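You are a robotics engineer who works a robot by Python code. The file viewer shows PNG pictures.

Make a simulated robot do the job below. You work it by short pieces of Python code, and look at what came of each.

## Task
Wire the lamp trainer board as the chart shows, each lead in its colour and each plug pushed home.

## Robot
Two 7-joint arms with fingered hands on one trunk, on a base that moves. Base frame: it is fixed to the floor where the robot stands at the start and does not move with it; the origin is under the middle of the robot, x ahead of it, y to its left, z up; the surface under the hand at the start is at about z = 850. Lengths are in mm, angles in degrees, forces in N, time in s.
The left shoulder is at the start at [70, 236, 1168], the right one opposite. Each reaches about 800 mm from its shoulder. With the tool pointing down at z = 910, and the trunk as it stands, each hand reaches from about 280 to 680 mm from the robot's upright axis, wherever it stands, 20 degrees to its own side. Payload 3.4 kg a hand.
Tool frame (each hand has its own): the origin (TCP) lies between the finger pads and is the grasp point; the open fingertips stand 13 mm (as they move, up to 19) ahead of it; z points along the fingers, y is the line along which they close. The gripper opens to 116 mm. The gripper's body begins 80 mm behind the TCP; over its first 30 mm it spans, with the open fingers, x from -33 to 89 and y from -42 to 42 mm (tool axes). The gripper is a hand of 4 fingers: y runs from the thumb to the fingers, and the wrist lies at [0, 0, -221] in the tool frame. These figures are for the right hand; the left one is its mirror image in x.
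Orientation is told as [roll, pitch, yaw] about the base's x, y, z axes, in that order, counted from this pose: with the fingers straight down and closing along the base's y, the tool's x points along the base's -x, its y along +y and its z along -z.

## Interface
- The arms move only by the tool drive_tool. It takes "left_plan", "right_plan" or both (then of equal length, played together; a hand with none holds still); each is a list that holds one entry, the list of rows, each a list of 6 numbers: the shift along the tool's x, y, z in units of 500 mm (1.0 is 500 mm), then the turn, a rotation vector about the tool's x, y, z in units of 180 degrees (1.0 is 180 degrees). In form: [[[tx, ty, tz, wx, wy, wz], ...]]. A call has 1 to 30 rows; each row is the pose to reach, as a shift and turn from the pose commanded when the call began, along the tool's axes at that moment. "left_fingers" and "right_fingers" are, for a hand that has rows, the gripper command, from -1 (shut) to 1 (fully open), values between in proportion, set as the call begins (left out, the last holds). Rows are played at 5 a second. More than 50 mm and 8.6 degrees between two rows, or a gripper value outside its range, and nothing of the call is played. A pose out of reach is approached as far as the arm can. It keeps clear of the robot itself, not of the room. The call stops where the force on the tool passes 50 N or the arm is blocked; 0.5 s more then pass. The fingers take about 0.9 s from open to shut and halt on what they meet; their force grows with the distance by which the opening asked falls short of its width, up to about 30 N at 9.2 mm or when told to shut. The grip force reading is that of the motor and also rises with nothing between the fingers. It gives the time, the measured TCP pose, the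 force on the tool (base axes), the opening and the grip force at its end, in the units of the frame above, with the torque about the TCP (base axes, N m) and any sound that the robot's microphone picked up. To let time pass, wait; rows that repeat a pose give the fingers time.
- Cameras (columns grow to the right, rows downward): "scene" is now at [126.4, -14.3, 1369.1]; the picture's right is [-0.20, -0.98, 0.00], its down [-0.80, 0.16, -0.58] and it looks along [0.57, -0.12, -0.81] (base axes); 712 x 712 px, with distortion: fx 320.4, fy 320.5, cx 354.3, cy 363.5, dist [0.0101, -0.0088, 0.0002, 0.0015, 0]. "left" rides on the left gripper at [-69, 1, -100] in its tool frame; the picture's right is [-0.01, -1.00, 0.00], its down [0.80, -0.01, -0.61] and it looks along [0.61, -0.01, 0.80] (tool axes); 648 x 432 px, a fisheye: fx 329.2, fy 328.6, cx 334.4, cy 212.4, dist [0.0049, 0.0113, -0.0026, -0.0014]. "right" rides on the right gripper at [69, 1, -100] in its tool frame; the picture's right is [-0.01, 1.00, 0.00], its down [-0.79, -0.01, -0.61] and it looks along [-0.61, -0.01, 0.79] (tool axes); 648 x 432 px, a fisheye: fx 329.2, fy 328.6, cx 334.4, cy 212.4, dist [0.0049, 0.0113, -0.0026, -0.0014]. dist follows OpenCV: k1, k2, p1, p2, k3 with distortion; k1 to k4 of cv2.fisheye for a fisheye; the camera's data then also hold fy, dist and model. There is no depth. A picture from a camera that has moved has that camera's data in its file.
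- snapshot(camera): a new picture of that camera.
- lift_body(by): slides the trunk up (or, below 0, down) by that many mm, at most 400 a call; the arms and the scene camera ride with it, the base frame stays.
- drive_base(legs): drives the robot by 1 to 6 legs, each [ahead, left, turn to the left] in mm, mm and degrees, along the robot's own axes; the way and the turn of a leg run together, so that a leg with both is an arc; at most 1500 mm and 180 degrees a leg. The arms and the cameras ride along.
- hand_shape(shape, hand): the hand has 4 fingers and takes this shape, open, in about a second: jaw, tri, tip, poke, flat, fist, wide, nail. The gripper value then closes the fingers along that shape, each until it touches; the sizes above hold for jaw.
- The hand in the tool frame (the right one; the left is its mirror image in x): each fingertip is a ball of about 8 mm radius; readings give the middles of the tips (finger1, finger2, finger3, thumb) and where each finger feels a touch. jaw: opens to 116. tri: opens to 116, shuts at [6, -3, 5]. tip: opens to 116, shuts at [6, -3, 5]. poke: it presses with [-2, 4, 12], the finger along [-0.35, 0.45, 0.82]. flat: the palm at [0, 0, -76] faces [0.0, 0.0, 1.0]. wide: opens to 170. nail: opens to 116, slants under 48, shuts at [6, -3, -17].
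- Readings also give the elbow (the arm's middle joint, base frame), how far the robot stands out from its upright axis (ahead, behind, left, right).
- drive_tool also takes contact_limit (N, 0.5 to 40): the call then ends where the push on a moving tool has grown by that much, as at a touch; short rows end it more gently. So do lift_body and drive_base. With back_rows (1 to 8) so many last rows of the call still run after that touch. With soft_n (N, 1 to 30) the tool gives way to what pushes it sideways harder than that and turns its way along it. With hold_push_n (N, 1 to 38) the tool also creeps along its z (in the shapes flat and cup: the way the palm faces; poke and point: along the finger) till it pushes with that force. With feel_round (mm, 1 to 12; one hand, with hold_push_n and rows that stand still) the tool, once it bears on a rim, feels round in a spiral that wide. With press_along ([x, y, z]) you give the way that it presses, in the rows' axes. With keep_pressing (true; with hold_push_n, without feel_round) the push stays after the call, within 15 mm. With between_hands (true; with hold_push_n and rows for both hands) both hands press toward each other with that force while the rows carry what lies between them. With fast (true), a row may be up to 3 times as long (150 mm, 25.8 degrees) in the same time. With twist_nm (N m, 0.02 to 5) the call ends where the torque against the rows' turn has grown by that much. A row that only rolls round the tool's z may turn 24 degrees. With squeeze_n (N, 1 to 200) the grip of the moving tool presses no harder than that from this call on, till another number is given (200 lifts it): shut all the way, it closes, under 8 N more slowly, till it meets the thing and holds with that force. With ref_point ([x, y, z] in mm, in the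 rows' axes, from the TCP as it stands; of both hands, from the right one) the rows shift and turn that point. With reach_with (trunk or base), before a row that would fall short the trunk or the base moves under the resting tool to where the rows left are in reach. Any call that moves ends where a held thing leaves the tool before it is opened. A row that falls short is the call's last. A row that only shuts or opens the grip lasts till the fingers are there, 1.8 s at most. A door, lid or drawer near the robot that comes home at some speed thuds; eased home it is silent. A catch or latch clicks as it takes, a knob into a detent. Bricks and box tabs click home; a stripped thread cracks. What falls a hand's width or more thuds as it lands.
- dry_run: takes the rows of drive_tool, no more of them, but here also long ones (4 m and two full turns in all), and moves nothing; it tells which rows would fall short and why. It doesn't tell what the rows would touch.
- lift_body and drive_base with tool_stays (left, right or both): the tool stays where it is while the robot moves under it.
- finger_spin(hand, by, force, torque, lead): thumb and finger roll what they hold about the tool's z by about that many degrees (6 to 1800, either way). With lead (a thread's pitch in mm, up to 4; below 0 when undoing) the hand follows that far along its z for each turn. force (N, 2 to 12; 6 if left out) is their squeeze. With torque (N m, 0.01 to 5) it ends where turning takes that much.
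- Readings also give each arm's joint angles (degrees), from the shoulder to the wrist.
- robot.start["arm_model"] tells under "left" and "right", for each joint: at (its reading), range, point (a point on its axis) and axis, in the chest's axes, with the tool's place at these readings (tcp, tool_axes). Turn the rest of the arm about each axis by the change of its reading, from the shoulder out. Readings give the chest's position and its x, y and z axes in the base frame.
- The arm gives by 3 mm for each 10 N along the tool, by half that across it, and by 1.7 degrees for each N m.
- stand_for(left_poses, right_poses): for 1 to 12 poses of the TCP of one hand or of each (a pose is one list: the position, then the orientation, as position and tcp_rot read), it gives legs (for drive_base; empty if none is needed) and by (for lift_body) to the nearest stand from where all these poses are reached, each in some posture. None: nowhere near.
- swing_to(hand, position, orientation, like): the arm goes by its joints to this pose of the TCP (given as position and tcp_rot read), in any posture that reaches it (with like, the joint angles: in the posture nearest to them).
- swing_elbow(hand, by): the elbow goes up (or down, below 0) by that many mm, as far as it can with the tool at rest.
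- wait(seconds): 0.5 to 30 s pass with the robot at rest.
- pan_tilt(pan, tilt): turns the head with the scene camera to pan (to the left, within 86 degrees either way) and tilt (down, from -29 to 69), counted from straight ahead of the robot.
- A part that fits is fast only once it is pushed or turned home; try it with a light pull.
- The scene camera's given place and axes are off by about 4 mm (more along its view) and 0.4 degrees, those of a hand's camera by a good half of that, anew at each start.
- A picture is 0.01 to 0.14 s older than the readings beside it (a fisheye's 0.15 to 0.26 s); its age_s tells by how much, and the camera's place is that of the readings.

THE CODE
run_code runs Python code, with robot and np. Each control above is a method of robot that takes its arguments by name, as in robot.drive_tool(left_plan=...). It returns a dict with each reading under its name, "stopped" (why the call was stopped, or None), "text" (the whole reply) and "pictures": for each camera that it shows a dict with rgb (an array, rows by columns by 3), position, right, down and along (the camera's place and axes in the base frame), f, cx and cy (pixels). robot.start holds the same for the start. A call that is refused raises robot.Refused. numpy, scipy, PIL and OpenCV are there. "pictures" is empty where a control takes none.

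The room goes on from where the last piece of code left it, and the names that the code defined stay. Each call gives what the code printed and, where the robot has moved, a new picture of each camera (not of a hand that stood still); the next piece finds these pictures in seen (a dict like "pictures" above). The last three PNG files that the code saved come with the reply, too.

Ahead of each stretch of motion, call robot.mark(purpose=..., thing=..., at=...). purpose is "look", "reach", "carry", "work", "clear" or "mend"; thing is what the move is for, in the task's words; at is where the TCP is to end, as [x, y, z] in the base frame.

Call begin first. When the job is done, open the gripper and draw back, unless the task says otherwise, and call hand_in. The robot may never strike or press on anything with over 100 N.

Request:
begin()

```text
The code runs in /workdir/runs/start0.
clock: 0.0
left_position: [474.6, 262.6, 1120.5]
left_tcp_rot: [0.0, 0.2, 0.0]
left_wrist_force: [1.2, 0.6, 0.2]
left_ft_torque: [0.0, 0.04, 0.0]
left_gripper_width: 115.8
left_grasp_force: 0.0
left_shape: jaw
left_fingertips: [[-19.1, 65.9, 5.3], [19.0, 65.3, 4.5], [19.1, -65.4, 5.1], [-19.3, -66.1, 4.9]]
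left_joint angles: [100.0, 51.7, -71.9, 93.4, -81.7, 115.2, -45.5]
left_elbow: [253.7, 435.1, 1209.8]
right_position: [530.4, -206.1, 1188.5]
right_tcp_rot: [0.1, 0.1, -0.1]
right_wrist_force: [0.3, 0.2, 0.2]
right_ft_torque: [0.04, 0.01, 0.0]
right_gripper_width: 115.9
right_grasp_force: 0.1
right_shape: jaw
right_fingertips: [[19.3, 66.3, 4.1], [-18.0, 66.2, 4.5], [-18.9, -65.6, 4.9], [18.7, -65.9, 4.5]]
right_joint angles: [115.0, 30.8, -84.5, 64.8, -77.3, 115.2, 127.9]
right_elbow: [294.6, -350.3, 1275.3]
trunk travel left (down, up): [-675.0, 265.0]
robot x, y, heading: [-0.7, 2.0, -0.2]
stands out: [581.0, 263.0, 506.0, 418.0]
chest position: [3.3, 1.1, 1168.5]
chest axes: [[1.0, 0.0, -0.0031], [0.0, 1.0, -0.0003], [0.0031, 0.0003, 1.0]]
head pan, tilt: [-11.6, 54.2]
at 0 s; pictures: scene, right, left
```

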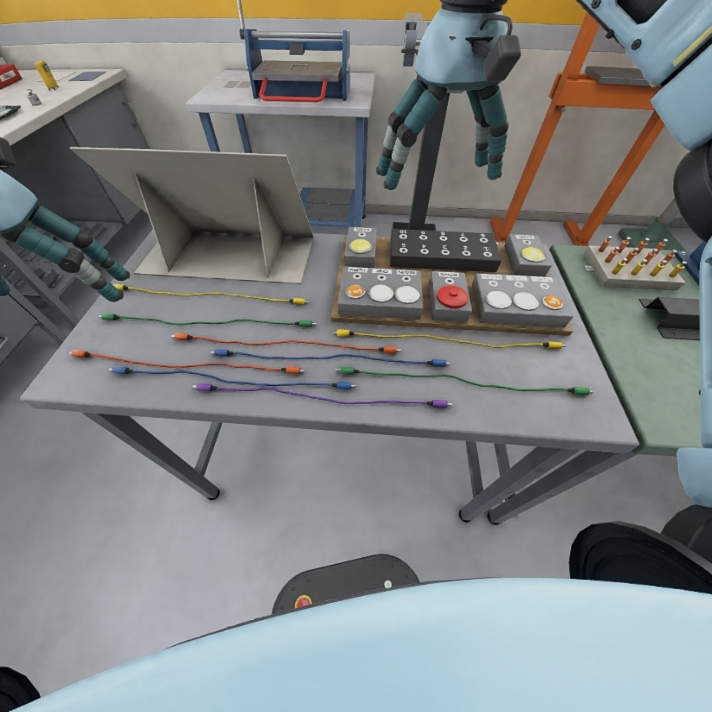

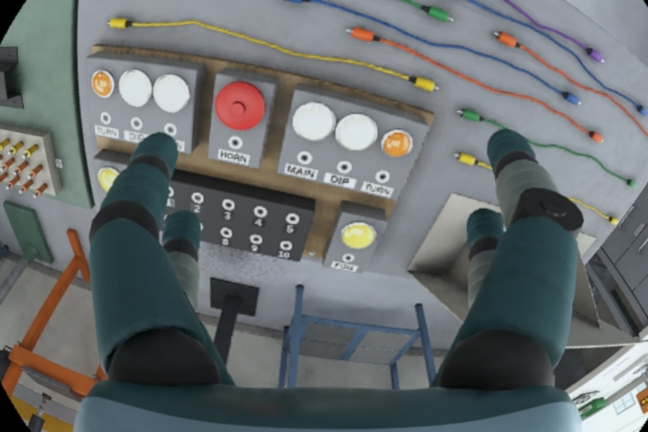

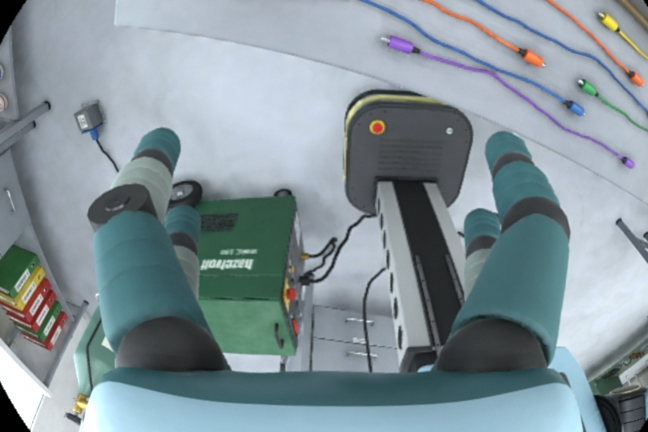

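```python
import cv2, os
from PIL import Image
print(robot.start.keys())
P=robot.start['pictures']
for k,v in P.items():
    print(k,{a:(b if a!='rgb' else b.shape) for a,b in v.items()})
print(robot.start['arm_model'])
def save(img,name,scale=1,box=None):
    im=Image.fromarray(img)
    if box: im=im.crop(box)
    im=im.resize((int(im.width*scale),int(im.height*scale)),Image.LANCZOS)
    im.save(name)
save(P['scene']['rgb'],'a.png',4,(310,200,610,440))
save(P['scene']['rgb'],'b.png',3.5,(10,120,370,440))
save(P['right']['rgb'],'c.png',2.2)
```

```text
dict_keys(['stopped', 'text', 'clock', 'left_position', 'left_tcp_rot', 'left_wrist_force', 'left_ft_torque', 'left_gripper_width', 'left_grasp_force', 'left_shape', 'left_fingertips', 'left_joint angles', 'left_elbow', 'right_position', 'right_tcp_rot', 'right_wrist_force', 'right_ft_torque', 'right_gripper_width', 'right_grasp_force', 'right_shape', 'right_fingertips', 'right_joint angles', 'right_elbow', 'trunk travel left (down, up)', 'robot x, y, heading', 'stands out', 'chest position', 'chest axes', 'head pan, tilt', 'pictures', 'arm_model'])
scene {'position': array([ 126.4,  -14.3, 1369.1]), 'right': array([-2.003e-01, -9.797e-01,  9.000e-04]), 'down': array([-0.7964,  0.1623, -0.5826]), 'along': array([ 0.5707, -0.1175, -0.8127]), 'f': 320.4, 'cx': 354.3, 'cy': 363.5, 'fy': 320.5, 'dist': array([ 0.0101, -0.0088,  0.0002,  0.0015,  0.    ]), 'model': 'radial', 'age_s': 0.116, 'rgb': (712, 712, 3)}
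right {'position': array([ 460.5, -204.4, 1289. ]), 'right': array([8.8e-03, 1.0e+00, 5.0e-04]), 'down': array([ 0.7955, -0.0073,  0.6059]), 'along': array([ 0.6059, -0.0049, -0.7955]), 'f': 329.2, 'cx': 334.4, 'cy': 212.4, 'fy': 328.6, 'dist': array([ 0.0049,  0.0113, -0.0026, -0.0014]), 'model': 'fisheye', 'age_s': 0.248, 'rgb': (432, 648, 3)}
left {'position': array([ 543.7,  263.7, 1221.3]), 'right': array([ 8.5e-03, -1.0e+00, -1.0e-04]), 'down': array([-0.7932, -0.0068,  0.6089]), 'along': array([-0.6089, -0.0051, -0.7932]), 'f': 329.2, 'cx': 334.4, 'cy': 212.4, 'fy': 328.6, 'dist': array([ 0.0049,  0.0113, -0.0026, -0.0014]), 'model': 'fisheye', 'age_s': 0.181, 'rgb': (432, 648, 3)}
{'left': {'at': [99.95, 51.71, -71.91, 93.36, -81.66, 115.24, -45.48], 'range': [[-66.0, 170.0], [-23.0, 147.0], [-147.0, 147.0], [2.0, 144.0], [-164.0, 164.0], [-115.0, 115.0], [-172.0, 172.0]], 'point': [[66.4, 168.8, 0.4], [66.4, 235.7, 0.4], [116.4, 300.1, 9.3], [252.7, 433.5, 42.8], [333.7, 393.3, 88.4], [466.4, 262.5, 177.0], [466.7, 262.5, 122.0]], 'axis': [[0.0, -1.0, -0.0003], [-0.1759, -0.0003, 0.9844], [-0.61, -0.7848, -0.1093], [0.4071, -0.1922, -0.8929], [-0.6429, 0.6342, -0.4296], [0.701, 0.7131, 0.0037], [-0.0051, -0.0002, 1.0]], 'slides': [False, False, False, False, False, False, False], 'tcp': [467.5, 262.5, -44.4], 'tool_axes': [[-1.0, -0.0001, -0.0051], [-0.0001, 1.0, 0.0002], [0.0051, 0.0002, -1.0]]}, 'right': {'at': [114.96, 30.8, -84.46, 64.84, -77.34, 115.24, 127.94], 'range': [[-66.0, 170.0], [-23.0, 147.0], [-147.0, 147.0], [2.0, 144.0], [-164.0, 164.0], [-115.0, 115.0], [-172.0, 172.0]], 'point': [[66.4, -169.6, 0.2], [66.4, -236.5, 0.2], [130.2, -278.5, 30.2], [291.1, -352.0, 108.7], [375.2, -321.8, 156.3], [521.9, -207.0, 245.1], [522.2, -207.0, 190.1]], 'axis':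 [[0.0, -1.0, -0.0003], [0.4249, 0.0003, -0.9053], [0.7775, -0.5122, 0.3648], [-0.4676, -0.0832, 0.88], [0.7111, 0.556, 0.4304], [-0.6148, 0.7887, -0.003], [0.0053, 0.0003, -1.0]], 'slides': [False, False, False, False, False, False, False], 'tcp': [523.1, -206.9, 23.7], 'tool_axes': [[-1.0, 0.0, -0.0053], [0.0, 1.0, 0.0003], [0.0053, 0.0003, -1.0]]}}
at 0 s; pictures: a.png, b.png, c.png
```

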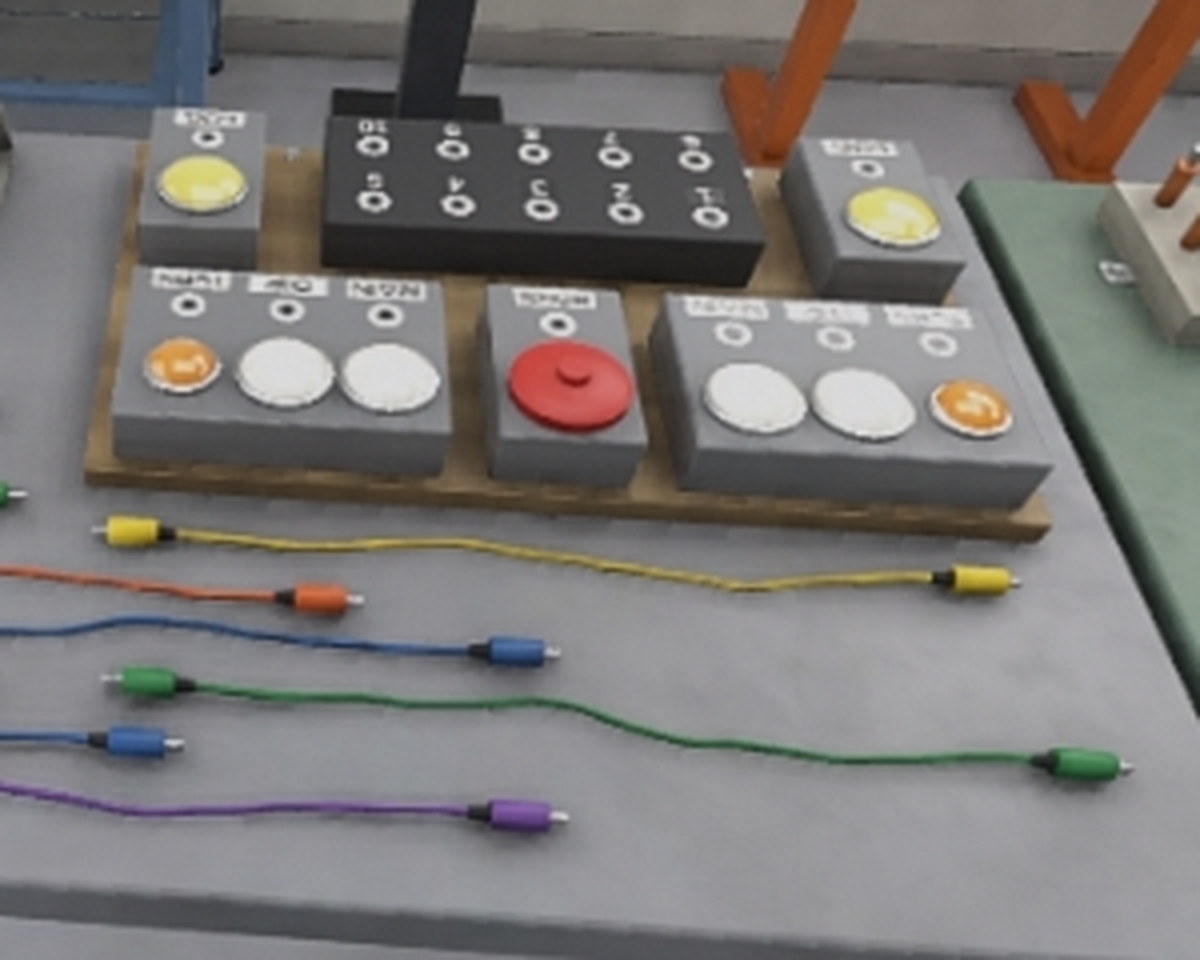

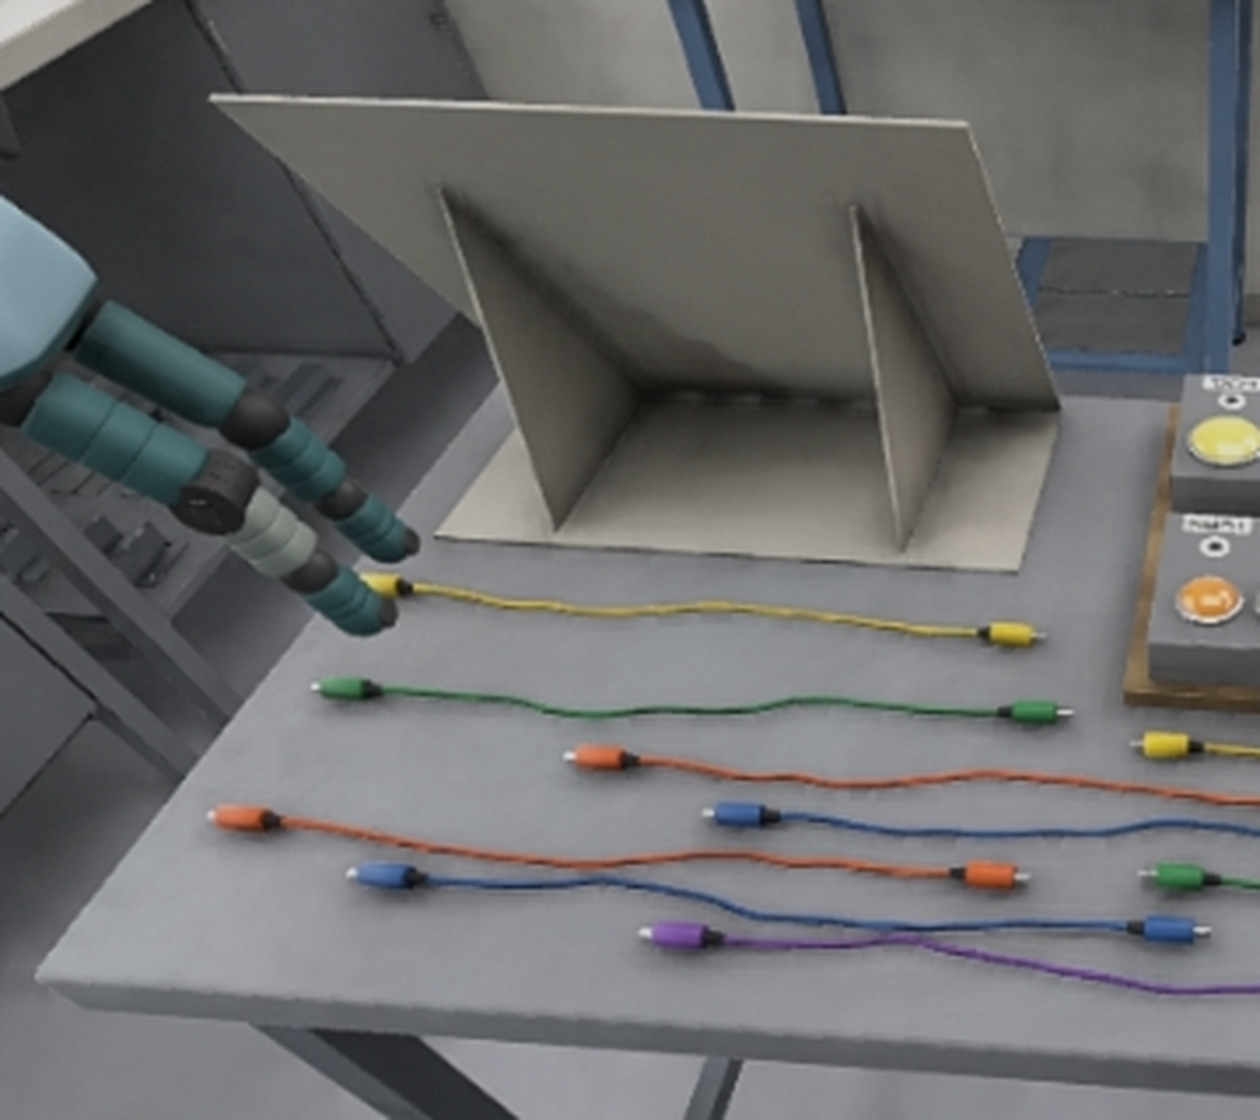

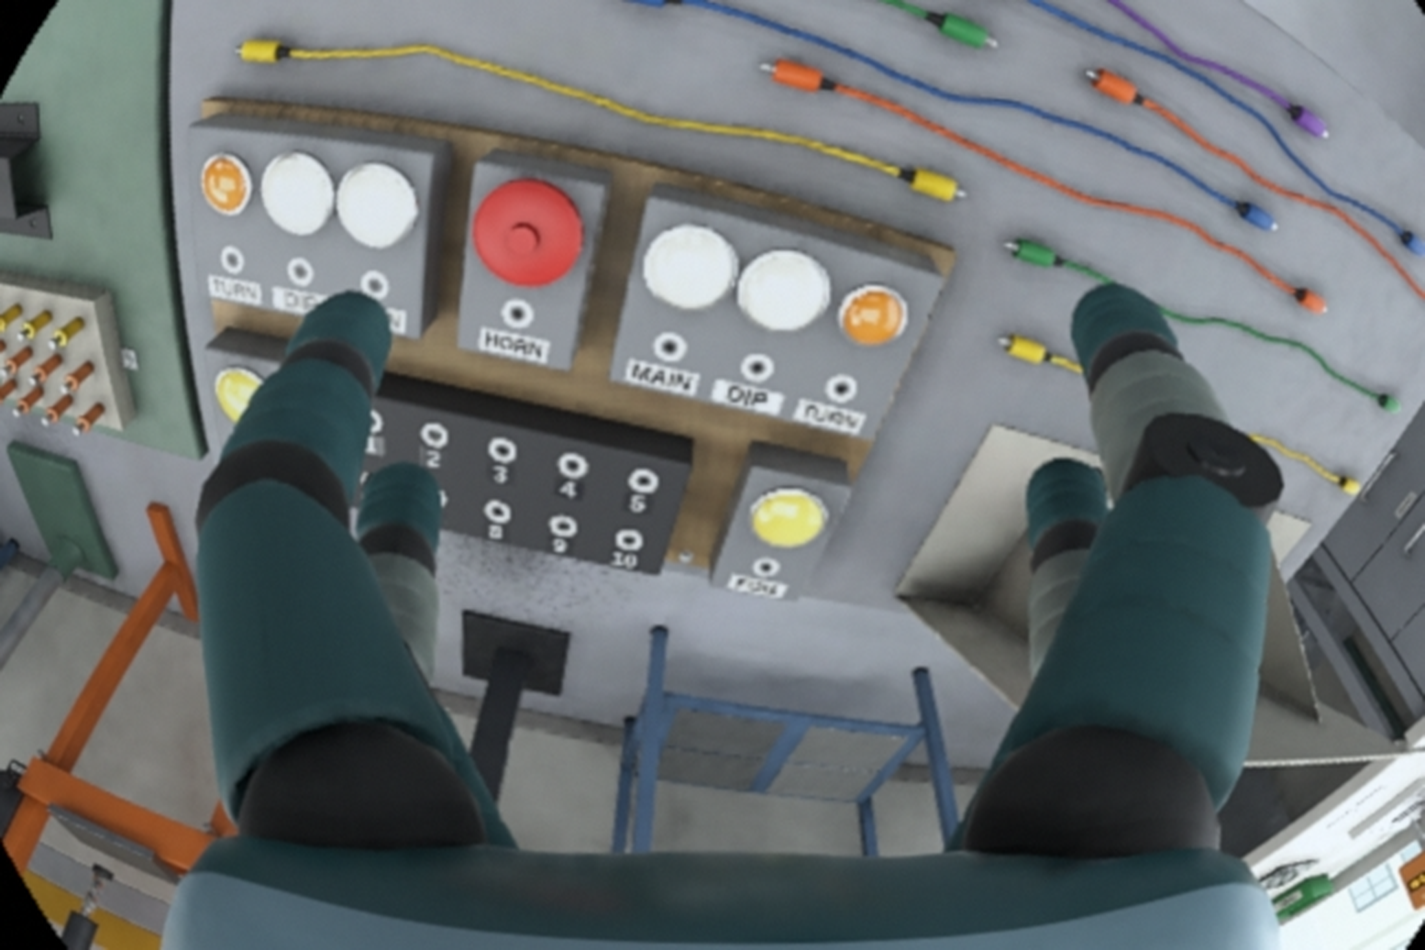

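```python
from scipy.spatial.transform import Rotation as Rot
np.set_printoptions(precision=1,suppress=True)
def Kmat(c): return np.array([[c['f'],0,c['cx']],[0,c['fy'],c['cy']],[0,0,1.]])
def Rcam(c):
    M=np.stack([c['right'],c['down'],c['along']],1); u,s,vt=np.linalg.svd(M); return u@vt
def ray(c,uv):
    p=np.array(uv,float).reshape(1,1,2)
    if c['model']=='fisheye':
        x=(p[0,0,0]-c['cx'])/c['f']; y=(p[0,0,1]-c['cy'])/c['fy']; td=np.hypot(x,y); k=c['dist']; t=td
        for _ in range(20): t=td/(1+k[0]*t**2+k[1]*t**4+k[2]*t**6+k[3]*t**8)
        d=np.array([np.sin(t)*x/max(td,1e-9),np.sin(t)*y/max(td,1e-9),np.cos(t)])
    else:
        q=cv2.undistortPoints(p,Kmat(c),np.array(c['dist']))[0,0]; d=np.array([q[0],q[1],1.])
    d=Rcam(c)@d
    return d/np.linalg.norm(d)
def proj(c,X):
    X=np.atleast_2d(np.array(X,float)); q=(X-c['position'])@Rcam(c)
    if c['model']=='fisheye':
        r=np.hypot(q[:,0],q[:,1]); t=np.arctan2(r,q[:,2]); k=c['dist']
        td=t*(1+k[0]*t**2+k[1]*t**4+k[2]*t**6+k[3]*t**8)
        return np.stack([c['f']*td*q[:,0]/np.maximum(r,1e-9)+c['cx'],c['fy']*td*q[:,1]/np.maximum(r,1e-9)+c['cy']],1)
    else:
        return cv2.projectPoints(q.reshape(-1,1,3),np.zeros(3),np.zeros(3),Kmat(c),np.array(c['dist']))[0].reshape(-1,2)
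def onz(c,uv,z):
    d=ray(c,uv); return c['position']+d*(z-c['position'][2])/d[2]
def tri(obs):
    A=np.zeros((3,3));b=np.zeros(3)
    for c,uv in obs:
        d=ray(c,uv);M=np.eye(3)-np.outer(d,d);A+=M;b+=M@c['position']
    X=np.linalg.solve(A,b)
    return X,[float(np.linalg.norm(proj(c,X)[0]-uv)) for c,uv in obs]
S0=P['scene'];R0=P['right'];L0=P['left']
def sa(u,v): return (310+u/4-.375,200+v/4-.375)
def sb(u,v): return (10+u/3.5-.36,120+v/3.5-.36)
def rc(u,v): return (u/2.2-.27,v/2.2-.27)
pairs={'5':(sa(375,201),rc(644,481)),'4':(sa(458,205),rc(573,465)),'3':(sa(541,209),rc(502,450)),'2':(sa(625,212),rc(433,435)),
'10':(sa(373,146),rc(628,540)),'9':(sa(452,149),rc(563,526)),'8':(sa(533,153),rc(497,512)),
'horn':(sa(557,323),rc(517,314)),'mainL':(sa(386,315),rc(669,347)),'dipL':(sa(287,309),rc(757,367)),'turnL':(sa(189,304),rc(842,388)),'fogL':(sa(208,138),rc(766,567)),
'mainR':(sa(733,333),rc(374,285)),'dipR':(sa(835,338),rc(300,271)),'turnR':(sa(938,344),rc(232,260)),
'yel1':(sa(133,531),rc(935,185)),'yel2':(sa(981,580),rc(260,51)),'or':(sa(320,599),rc(797,76)),'gr':(sa(148,682),rc(965,31)),
'standcorner':(sb(1019,571),rc(995,426)),'standfar':(sb(1059,408),rc(898,597))}
for k,(a,b) in pairs.items():
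    X,e=tri([(S0,a),(R0,b)]);print(k,X,np.round(e,1))
for n,uv in {'tFL':(21,399),'tFR':(639,444),'tBR':(548,245),'tBL':(152,232),'st1':sb(436,537)}.items(): print(n,onz(S0,uv,850))
for z in (1000,1030,1060,1100): print(z,onz(S0,sb(212,97),z),onz(S0,sb(967,124),z))
```

```text
5 [ 776.9 -271.8  888.8] [0.3 0.4]
4 [ 762.2 -320.8  889. ] [0.5 0.7]
3 [ 749.3 -370.7  888.1] [0.8 1.2]
2 [ 733.9 -419.2  890. ] [1.1 1.6]
10 [ 838.2 -289.7  885. ] [0.5 0.7]
9 [ 822.6 -338.1  886.4] [0.6 0.9]
8 [ 809.5 -388.6  885.5] [0.7 1. ]
horn [ 642.9 -339.   892.3] [1.  1.5]
mainL [ 669.5 -246.6  891.5] [0.6 1. ]
dipL [ 683.5 -192.2  893.3] [0.5 0.9]
turnL [ 698.2 -138.2  894.2] [0.3 0.5]
fogL [ 862.3 -184.5  889.7] [0.1 0.1]
mainR [ 615.3 -431.7  893. ] [1.2 1.7]
dipR [ 599.1 -483.9  894.3] [1.3 1.6]
turnR [ 584.4 -538.2  893.5] [1.4 1.7]
yel1 [573.5 -81.7 852.7] [0.2 0.3]
yel2 [ 454.3 -507.5  851.6] [1.3 1.5]
or [ 509.4 -168.3  851.7] [0.7 1.1]
gr [475.1 -71.4 853.9] [0.3 0.5]
standcorner [757.3  -9.5 847.7] [0.4 0.5]
standfar [944.8 -61.4 848.6] [0.3 0.4]
tFL [535.2 531.9 850. ]
tFR [ 232.1 -525.   850. ]
tBR [ 772.1 -679.7  850. ]
tBL [1051.6  378.7  850. ]
st1 [872.6 393.7 850. ]
1000 [1262.2  555.6 1000. ] [1086.3  -25.7 1000. ]
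1030 [1169.9  509.3 1030. ] [1008.3  -24.8 1030. ]
1060 [1077.6  463.  1060. ] [ 930.3  -23.9 1060. ]
1100 [ 954.5  401.2 1100. ] [ 826.2  -22.6 1100. ]
at 0 s; pictures: none, as the robot has not moved
```

```python
import time
TH=np.radians(-16.0)
U=np.array([np.cos(TH),np.sin(TH),0]);V=np.array([-np.sin(TH),np.cos(TH),0]);Z=np.array([0,0,1.])
def uvz(X): X=np.array(X);return np.array([X@U,X@V,X[2]])
def xyz(u,v,z): return u*U+v*V+z*Z
for n,uv in {'tFL':(21,399),'tFR':(639,444),'tBR':(548,245),'tBL':(152,232),'st1':sb(436,537)}.items(): print(n,uvz(onz(S0,uv,850)))
for n,uv in {'legL':(213,494),'legR':(465,515),'leg2':(495,519),'basefront':(380,555),'bl':(274,612),'br':(420,584)}.items(): print(n,uvz(onz(S0,uv,0)),uvz(onz(S0,uv,200)))
for n,uv in {'vise':rc(465,612),'vise2':rc(570,633),'blue1':rc(660,630),'blue2':rc(920,672),'orange':rc(158,507),'wall':rc(600,740)}.items(): print(n,uvz(onz(R0,uv,0)))
# top-down rectified view of the table
def topview(c,z,u0,u1,v0,v1,s=1.0):
    us=np.arange(u1,u0,-1/s);vs=np.arange(v1,v0,-1/s)
    VV,UU=np.meshgrid(vs,us)
    X=UU.reshape(-1,1)*U+VV.reshape(-1,1)*V+z*Z
    p=proj(c,X).astype(np.float32)
    return cv2.remap(c['rgb'],p[:,0].reshape(UU.shape),p[:,1].reshape(UU.shape),cv2.INTER_CUBIC)
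Image.fromarray(topview(S0,853,330,980,-520,720,1.25)).save('a.png')
save(L0['rgb'],'b.png',2)
```

```text
tFL [367.9 658.8 850. ]
tFR [ 367.8 -440.7  850. ]
tBR [ 929.6 -440.6  850. ]
tBL [906.5 653.9 850. ]
st1 [730.3 618.9 850. ]
legL [408.9 618.5  -0. ] [367.5 531.3 200. ]
legR [ 410.2 -392.4    0. ] [ 368.6 -332.   200. ]
leg2 [ 405.  -506.7    0. ] [ 364.2 -429.6  200. ]
basefront [248.8 -64.7   0. ] [230.8 -52.1 200. ]
bl [ 54.9 287.1   0. ] [ 65.2 248.3 200. ]
br [ 172.3 -207.2    0. ] [ 165.4 -173.8  200. ]
vise [2146.1 -410.5    0. ]
vise2 [2136.6 -102.5    0. ]
blue1 [2045.2  141.     0. ]
blue2 [2047.9  939.1    0. ]
orange [ 2051.3 -1441.9     0. ]
wall [2697.2   57.5    0. ]
at 0 s; pictures: a.png, b.png
```

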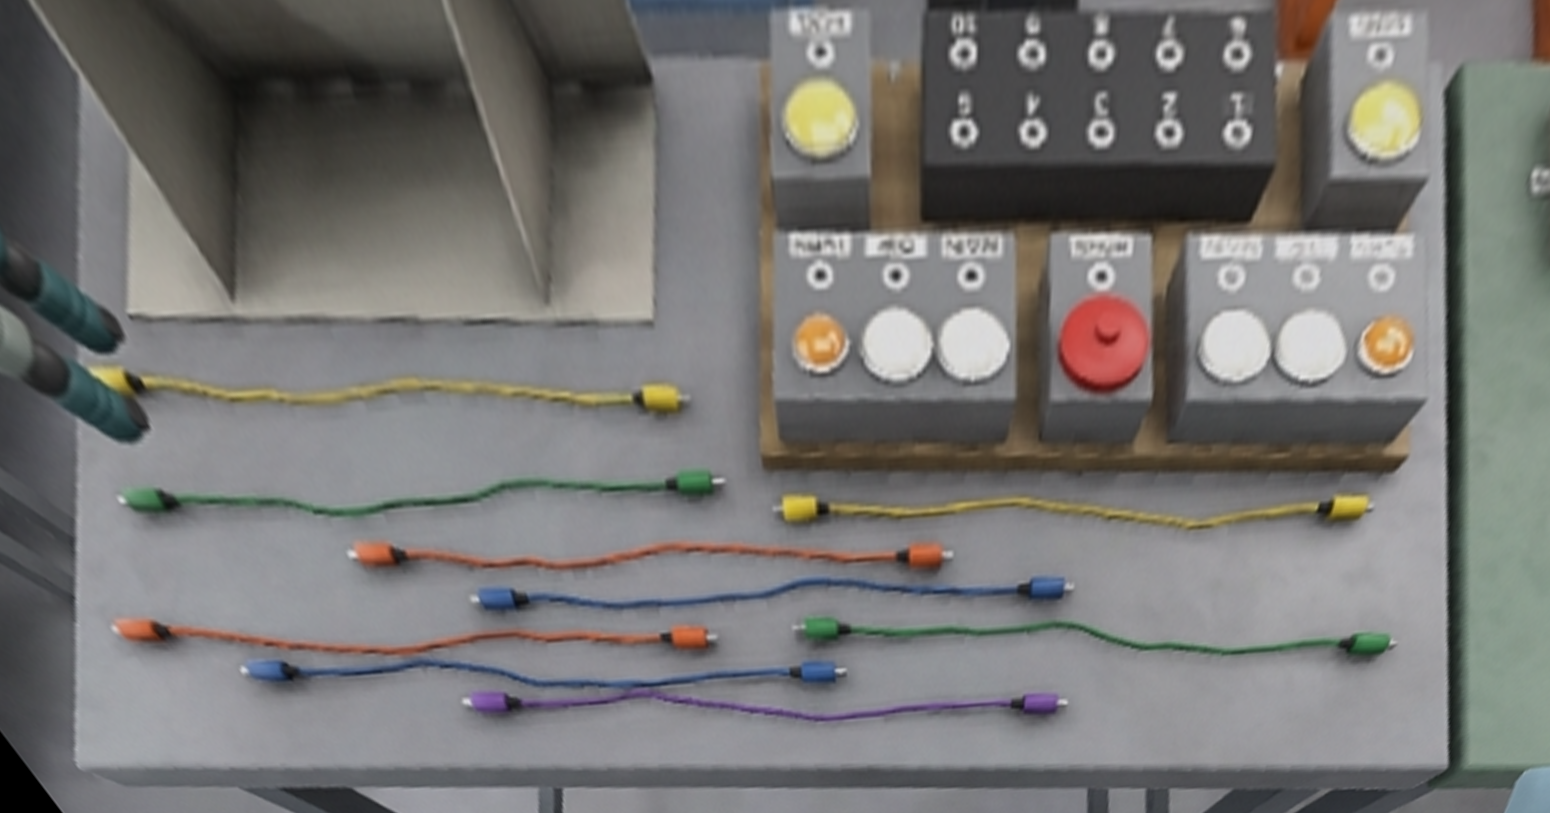

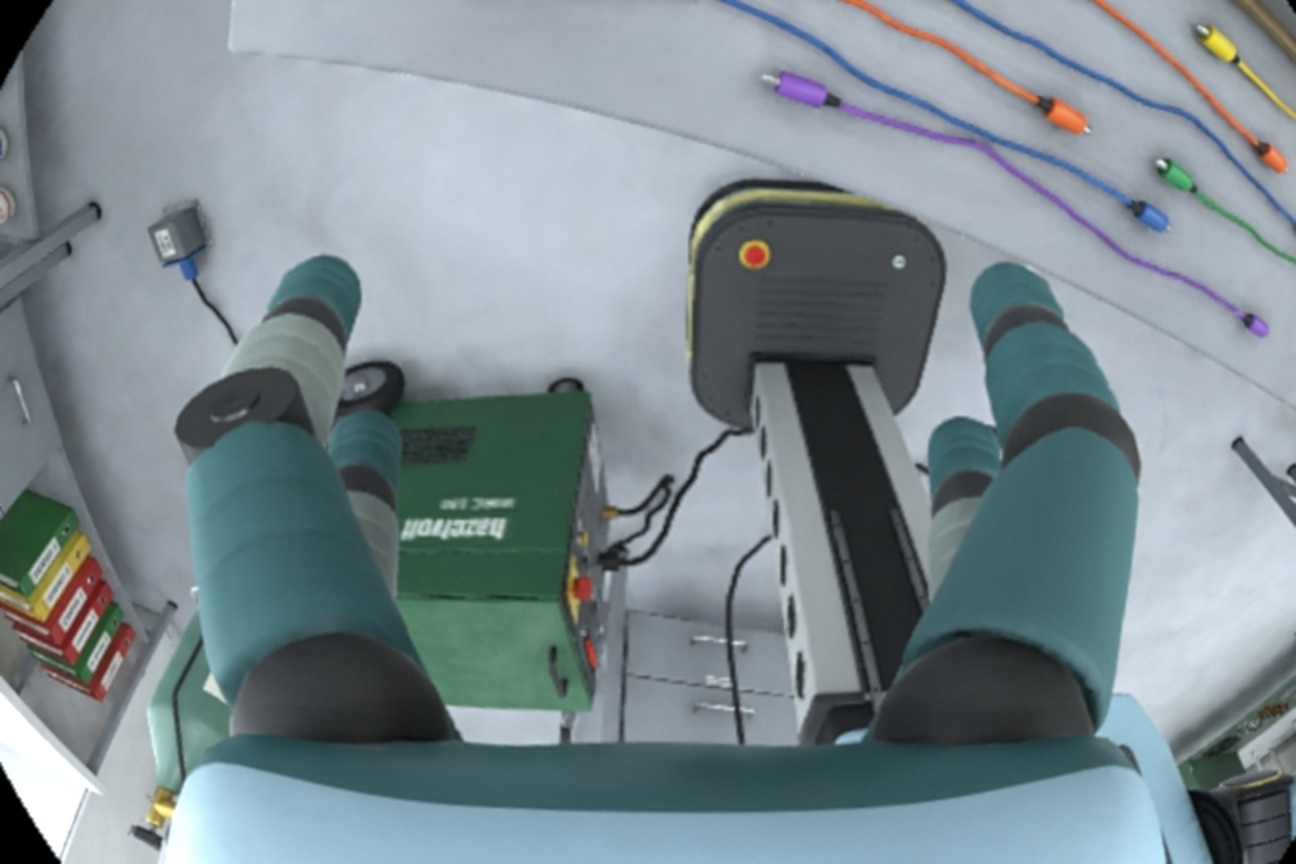

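```python
from scipy.spatial.transform import Slerp
from scipy.optimize import least_squares
RZ0=np.diag([-1.,1,-1])
def rpy2R(r): return Rot.from_euler('xyz',r,degrees=True).as_matrix()@RZ0
def R2rpy(R): return Rot.from_matrix(R@RZ0).as_euler('xyz',degrees=True)
AM=robot.start['arm_model']
def fk(hand,q,full=False):
    m=AM[hand];R=np.eye(3);t=np.zeros(3);pts=[]
    for i in range(7):
        a=np.array(m['axis'][i]);a=a/np.linalg.norm(a);p=np.array(m['point'][i])
        pts.append(R@p+t)
        th=np.radians(q[i]-m['at'][i]);K=np.array([[0,-a[2],a[1]],[a[2],0,-a[0]],[-a[1],a[0],0]])
        Ri=np.eye(3)+np.sin(th)*K+(1-np.cos(th))*K@K
        t=R@(p-Ri@p)+t;R=R@Ri
    p=R@np.array(m['tcp'])+t;Rt=R@np.array(m['tool_axes']).T
    return (p,Rt,pts) if full else (p,Rt)
for h in ('left','right'):
    pts=np.array(AM[h]['point']);print(h,np.linalg.norm(pts[3]-pts[1]),np.linalg.norm(pts[5]-pts[3]),np.linalg.norm(pts[5]-AM[h]['tcp']))
for n,uv in {'colL':(378,181),'colR':(437,181),'basefront':(385,91),'baseL':(345,150),'baseR':(472,135)}.items(): print(n,onz(L0,uv,200),onz(L0,uv,300),onz(L0,uv,100))
for n,uv in {'colLtop':(403,348),'colRtop':(442,348)}.items(): print(n,onz(L0,uv,900),onz(L0,uv,1000),onz(L0,uv,1050))
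for uv in [(500,578),(354,592),(200,642)]: print([onz(S0,uv,z) for z in (1200,1250,1280)])
Rt=rpy2R([0,0,-16])
for u in (900,950,1000):
    print(u,robot.stand_for(left_poses=[list(xyz(u,400,1200))+[0,0,-16]]))
```

```text
left 275.00961801362513 304.82508098908136 221.40273259379615
right 274.95925152647624 304.79271644840856 221.40327459186327
colL [-93.2  98.2 200. ] [-30.9 114.4 300. ] [-155.6   82.   100. ]
colR [ -87.6 -128.   200. ] [-25.8 -89.7 300. ] [-149.4 -166.4  100. ]
basefront [248.3 100.5 200. ] [277.2 116.5 300. ] [219.4  84.5 100. ]
baseL [ 31.9 222.9 200. ] [ 82.  226.9 300. ] [-18.2 218.9 100. ]
baseR [ 110. -227.  200.] [ 152.4 -179.   300. ] [  67.5 -275.1  100. ]
colLtop [-45.7 120.9 900. ] [ 137.7  165.4 1000. ] [ 229.5  187.6 1050. ]
colRtop [-57.3  34.8 900. ] [ 129.8  106.  1000. ] [ 223.3  141.7 1050. ]
[array([ 119.3,  -78. , 1200. ]), array([ 121.4,  -59.1, 1250. ]), array([ 122.7,  -47.8, 1280. ])]
[array([ 127.1,  -14.4, 1200. ]), array([ 126.9,  -14.3, 1250. ]), array([ 126.8,  -14.3, 1280. ])]
[array([ 123.3,   49.4, 1200. ]), array([ 124.2,   30.5, 1250. ]), array([ 124.8,   19.2, 1280. ])]
900 {'stopped': None, 'text': 'legs: [[375.0, 0.0, 0.0], [0.0, 0.0, -30.0]]\nby: 100.0', 'legs': [[375.0, 0.0, 0.0], [0.0, 0.0, -30.0]], 'by': 100.0, 'pictures': {}}
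950 {'stopped': None, 'text': 'legs: [[375.0, -75.0, 0.0], [0.0, 0.0, -30.0]]\nby: 200.0', 'legs': [[375.0, -75.0, 0.0], [0.0, 0.0, -30.0]], 'by': 200.0, 'pictures': {}}
1000 {'stopped': None, 'text': 'legs: [[375.0, 150.0, 0.0], [0.0, 0.0, -60.0]]\nby: 200.0', 'legs': [[375.0, 150.0, 0.0], [0.0, 0.0, -60.0]], 'by': 200.0, 'pictures': {}}
at 0 s; pictures: scene
```

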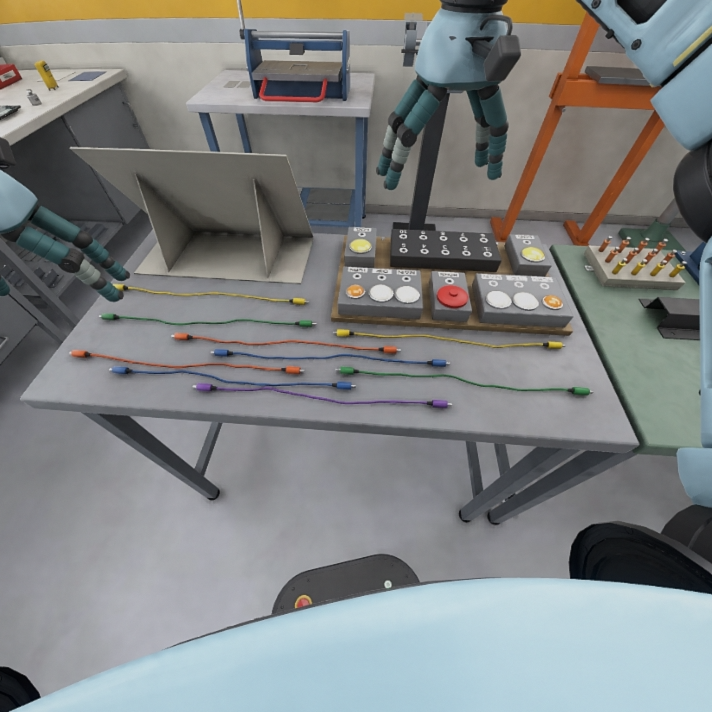

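```python
ST={}
def upd(r):
    for k,v in r.items():
        if k not in('pictures',): ST[k]=v
    return r
upd(robot.start)
def pose(h): return np.array(ST[h+'_position'],float),rpy2R(ST[h+'_tcp_rot'])
def base_uv():
    x,y,hd=ST['robot x, y, heading'];q=uvz([x,y,0]);return q[0],q[1],hd
def leg_to(u,v,hd=-16.0):
    x,y,h0=ST['robot x, y, heading'];T=xyz(u,v,0);a=np.radians(h0)
    d=np.array([[np.cos(a),np.sin(a)],[-np.sin(a),np.cos(a)]])@(T[:2]-[x,y]);th=np.radians(hd-h0)
    if abs(th)>1e-4:
        Vm=np.array([[np.sin(th),-(1-np.cos(th))],[1-np.cos(th),np.sin(th)]])/th;d=np.linalg.solve(Vm,d)
    return [float(d[0]),float(d[1]),float(hd-h0)]
robot.mark(purpose='look',thing='chart',at=list(xyz(900,410,1230)))
r=upd(robot.lift_body(by=170));print(r['stopped'])
lg=leg_to(250,150);print(lg)
r=upd(robot.drive_base(legs=[lg]));print(r['text']);print(base_uv())
```

```text
None
[270.0737902789191, 112.69059065619061, -15.8]
clock: 5.6
left_position: [815.4, 191.2, 1289.5]
left_tcp_rot: [-0.1, 0.3, -16.2]
left_wrist_force: [0.0, 0.0, -0.5]
left_ft_torque: [-0.03, -0.01, 0.0]
left_gripper_width: 115.8
left_grasp_force: 0.0
left_shape: jaw
left_fingertips: [[-19.1, 65.9, 5.3], [19.0, 65.3, 4.5], [19.1, -65.4, 5.1], [-19.3, -66.1, 4.9]]
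left_joint angles: [100.3, 51.5, -72.0, 93.1, -81.4, 115.5, -45.5]
left_elbow: [648.7, 416.6, 1377.1]
right_position: [740.1, -273.7, 1357.7]
right_tcp_rot: [-0.2, 0.3, -16.1]
right_wrist_force: [0.2, 0.4, 0.3]
right_ft_torque: [0.0, 0.0, 0.04]
right_gripper_width: 115.9
right_grasp_force: 0.1
right_shape: jaw
right_fingertips: [[19.3, 66.3, 4.1], [-18.0, 66.2, 4.5], [-18.9, -65.6, 4.9], [18.7, -65.9, 4.5]]
right_joint angles: [115.3, 30.4, -84.7, 64.2, -77.1, 115.5, 127.7]
right_elbow: [470.3, -347.8, 1444.4]
trunk travel left (down, up): [-842.0, 98.0]
robot x, y, heading: [282.6, 71.0, -16.2]
stands out: [583.0, 263.0, 506.0, 416.0]
chest position: [291.0, 69.7, 1335.0]
chest axes: [[0.9609, -0.277, -0.0043], [0.277, 0.9609, -0.0006], [0.0042, -0.0006, 1.0]]
head pan, tilt: [-11.6, 54.2]
(np.float64(252.08230300916202), np.float64(146.14469716550462), -16.2)
at 6 s; pictures: scene, right, left
```

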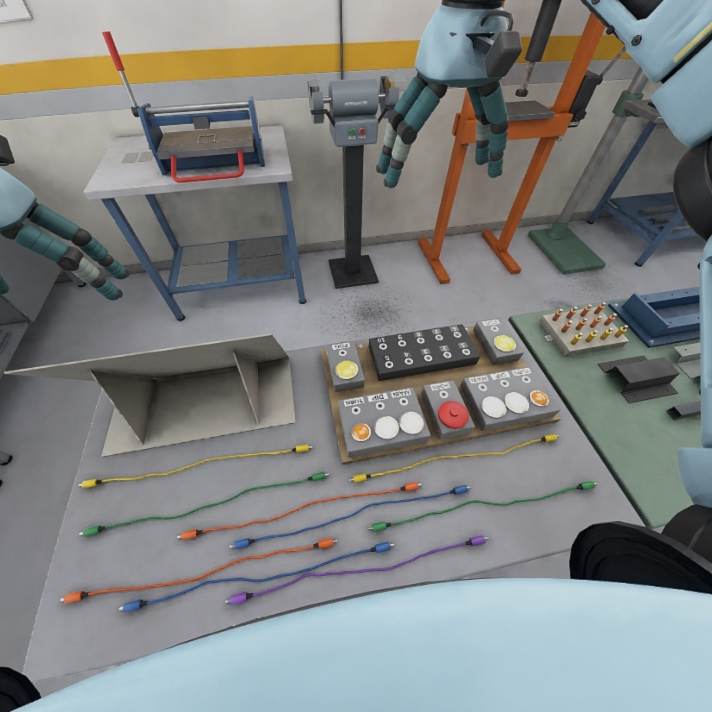

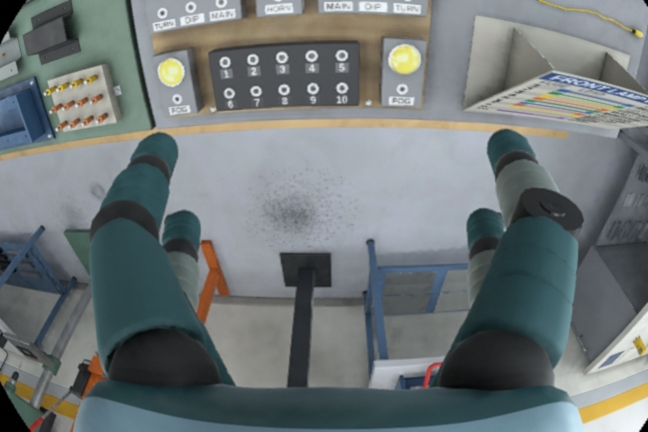

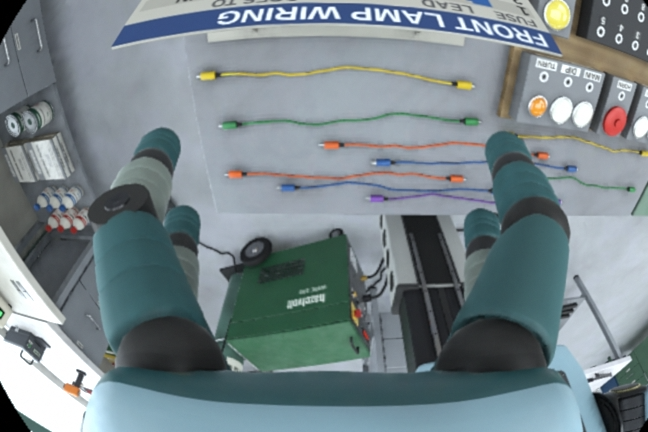

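```python
def seg(p0,R0_,p1,R1,mm=40,deg=7.5,n=None):
    ang=np.degrees(np.linalg.norm(Rot.from_matrix(R0_.T@R1).as_rotvec()))
    if n is None: n=int(max(1,np.ceil(np.linalg.norm(p1-p0)/mm),np.ceil(ang/deg)))
    rv=Rot.from_matrix(R0_.T@R1).as_rotvec()
    return [(p0+(p1-p0)*t,R0_@Rot.from_rotvec(rv*t).as_matrix()) for t in np.arange(1,n+1)/n]
def torows(p0,R0_,poses):
    return [[float(x) for x in np.r_[R0_.T@(p-p0)/500,Rot.from_matrix(R0_.T@R).as_rotvec()/np.pi]] for p,R in poses]
def Ruv(roll,pitch,yaw):
    # orientation in table axes
    return Rot.from_euler('z',TH).as_matrix()@rpy2R([roll,pitch,yaw])
p0,R0_=pose('left')
tgt=xyz(925,410,1235);Rt=Ruv(0,-20,0);print(Rt[:,2])
rows=torows(p0,R0_,seg(p0,R0_,tgt,Rt))
d=robot.dry_run(left_plan=[rows]);print(d['text'])
```

```text
[ 0.3 -0.1 -0.9]
every row is in reach
left fingertips at the last pose, as now bent (base frame): [[1036.0, 198.0, 1239.0], [1002.0, 208.0, 1226.0], [966.0, 81.0, 1226.0], [1000.0, 72.0, 1239.0]]
at 6 s; pictures: scene
```

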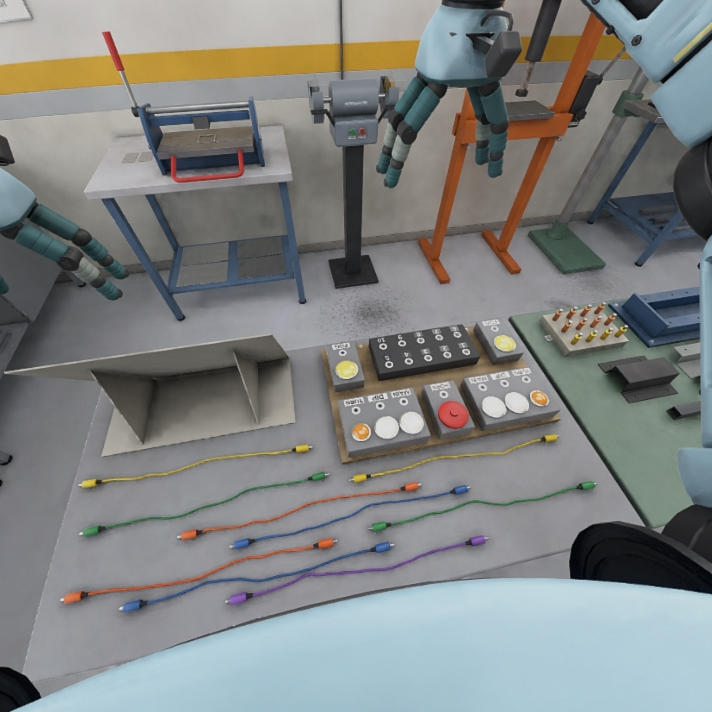

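```python
S1=robot.snapshot(camera='scene')['pictures']['scene'];R1=robot.snapshot(camera='right')['pictures']['right'];L1=robot.snapshot(camera='left')['pictures']['left']
tgt=xyz(925,410,1205);Rt=Ruv(0,-14,0)
robot.mark(purpose='look',thing='chart',at=[float(x) for x in tgt])
rows=torows(p0,R0_,seg(p0,R0_,tgt,Rt))
r=upd(robot.drive_tool(left_plan=[rows]));print(r['text']);print(r['pictures'].keys())
L2=robot.snapshot(camera='left')['pictures']['left']
save(L2['rgb'][::-1,::-1].copy(),'a.png',2.2)
```

```text
clock: 8.1
left_position: [1000.1, 139.4, 1207.4]
left_tcp_rot: [0.3, -13.9, -16.0]
left_wrist_force: [-1.1, -0.1, -0.5]
left_ft_torque: [0.0, 0.01, 0.03]
left_gripper_width: 115.8
left_grasp_force: 0.1
left_shape: jaw
left_fingertips: [[-19.1, 65.9, 5.3], [19.0, 65.3, 4.5], [19.1, -65.4, 5.1], [-19.3, -66.1, 4.9]]
left_joint angles: [97.2, 29.0, -85.1, 50.1, -95.9, 87.3, -68.9]
left_elbow: [688.8, 314.8, 1368.5]
right_position: [738.3, -274.4, 1357.8]
right_tcp_rot: [-0.1, 0.2, -16.1]
right_wrist_force: [1.6, -1.0, 0.2]
right_ft_torque: [0.0, 0.05, 0.03]
right_gripper_width: 115.9
right_grasp_force: 0.1
right_shape: jaw
right_fingertips: [[19.3, 66.3, 4.1], [-18.0, 66.2, 4.5], [-18.9, -65.6, 4.9], [18.7, -65.9, 4.5]]
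right_joint angles: [115.4, 30.6, -84.7, 64.6, -77.0, 115.5, 127.9]
right_elbow: [470.8, -350.6, 1445.8]
left joints allow a turn about the tool's z of: [100.0, -240.0]
trunk travel left (down, up): [-842.0, 98.0]
robot x, y, heading: [282.7, 71.0, -16.2]
stands out: [732.0, 263.0, 406.0, 418.0]
chest position: [288.4, 69.7, 1336.9]
chest axes: [[0.9609, -0.277, -0.0036], [0.277, 0.9609, -0.0001], [0.0035, -0.0009, 1.0]]
head pan, tilt: [-11.6, 54.2]
dict_keys([])
at 8 s; pictures: scene, left, a.png
```

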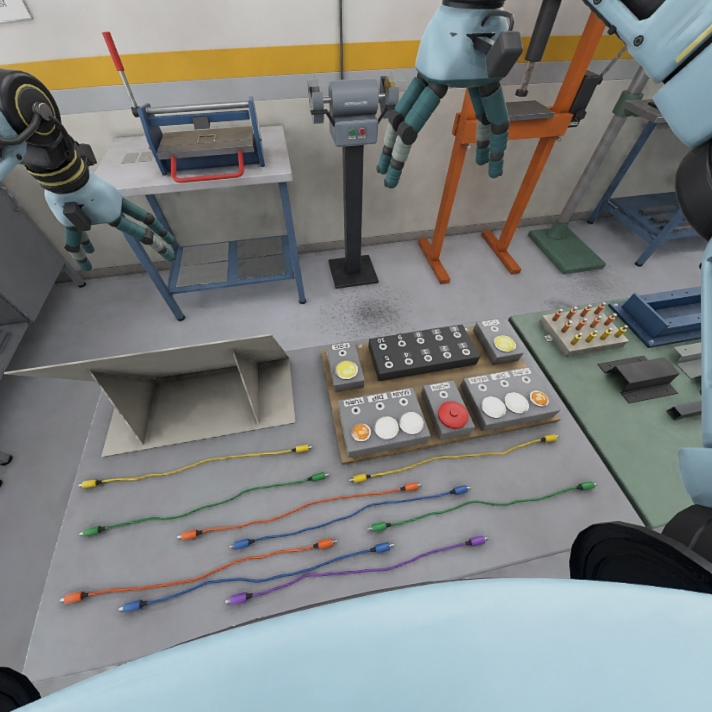

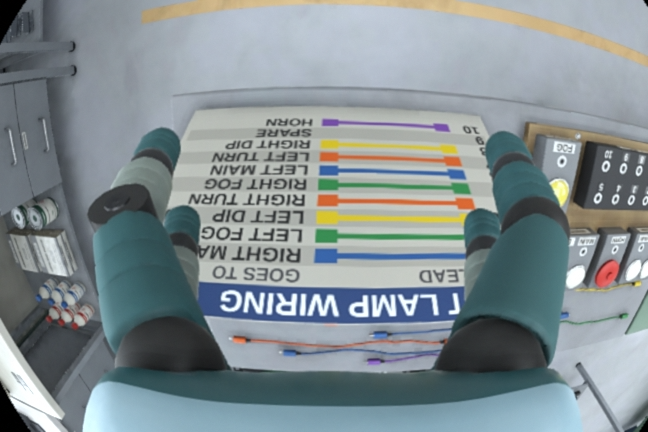

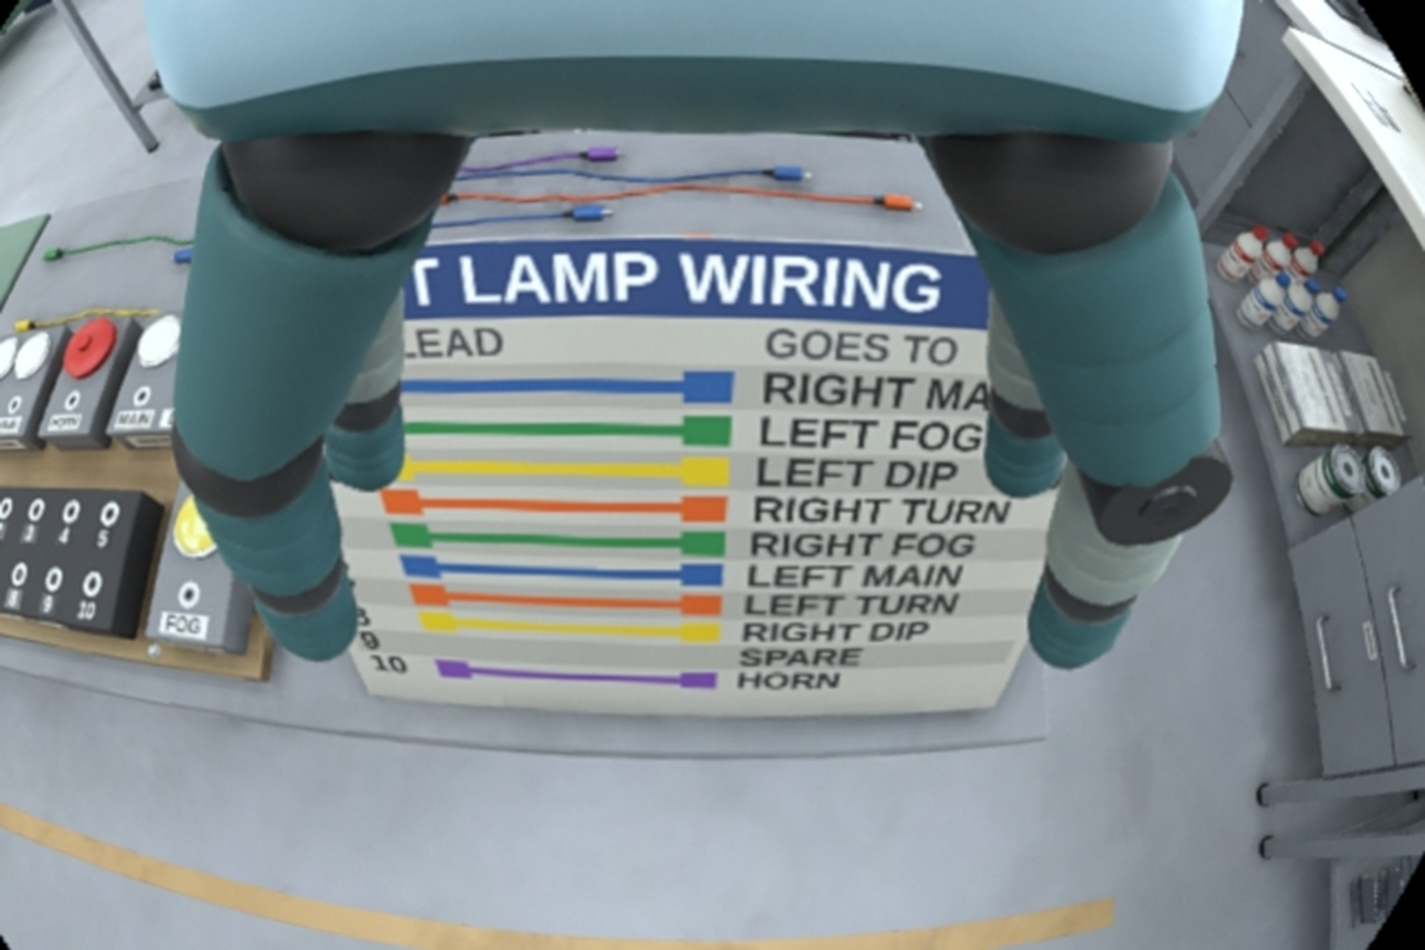

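```python
def virt(c,X,fov_mm,up,size=(900,700)):
    # pinhole view from camera c toward the point X, width fov_mm at that distance
    X=np.array(X,float);d=X-c['position'];D=np.linalg.norm(d);d/=D
    r=np.cross(d,up);r/=np.linalg.norm(r);dn=np.cross(d,r)
    w,h=size;s=fov_mm/w
    a,b=np.meshgrid((np.arange(w)-w/2)*s,(np.arange(h)-h/2)*s)
    Pn=X+a.reshape(-1,1)*r+b.reshape(-1,1)*dn
    p=proj(c,Pn).astype(np.float32)
    return cv2.remap(c['rgb'],p[:,0].reshape(h,w),p[:,1].reshape(h,w),cv2.INTER_CUBIC)
Image.fromarray(virt(L2,xyz(780,-80,880),420,Z,(1200,800))).save('a.png')
save(R1['rgb'],'b.png',4,(120,0,460,140))
save(L1['rgb'][::-1,::-1].copy(),'c.png',4,(0,260,330,432))
```

```text
at 8 s; pictures: a.png, b.png, c.png
```

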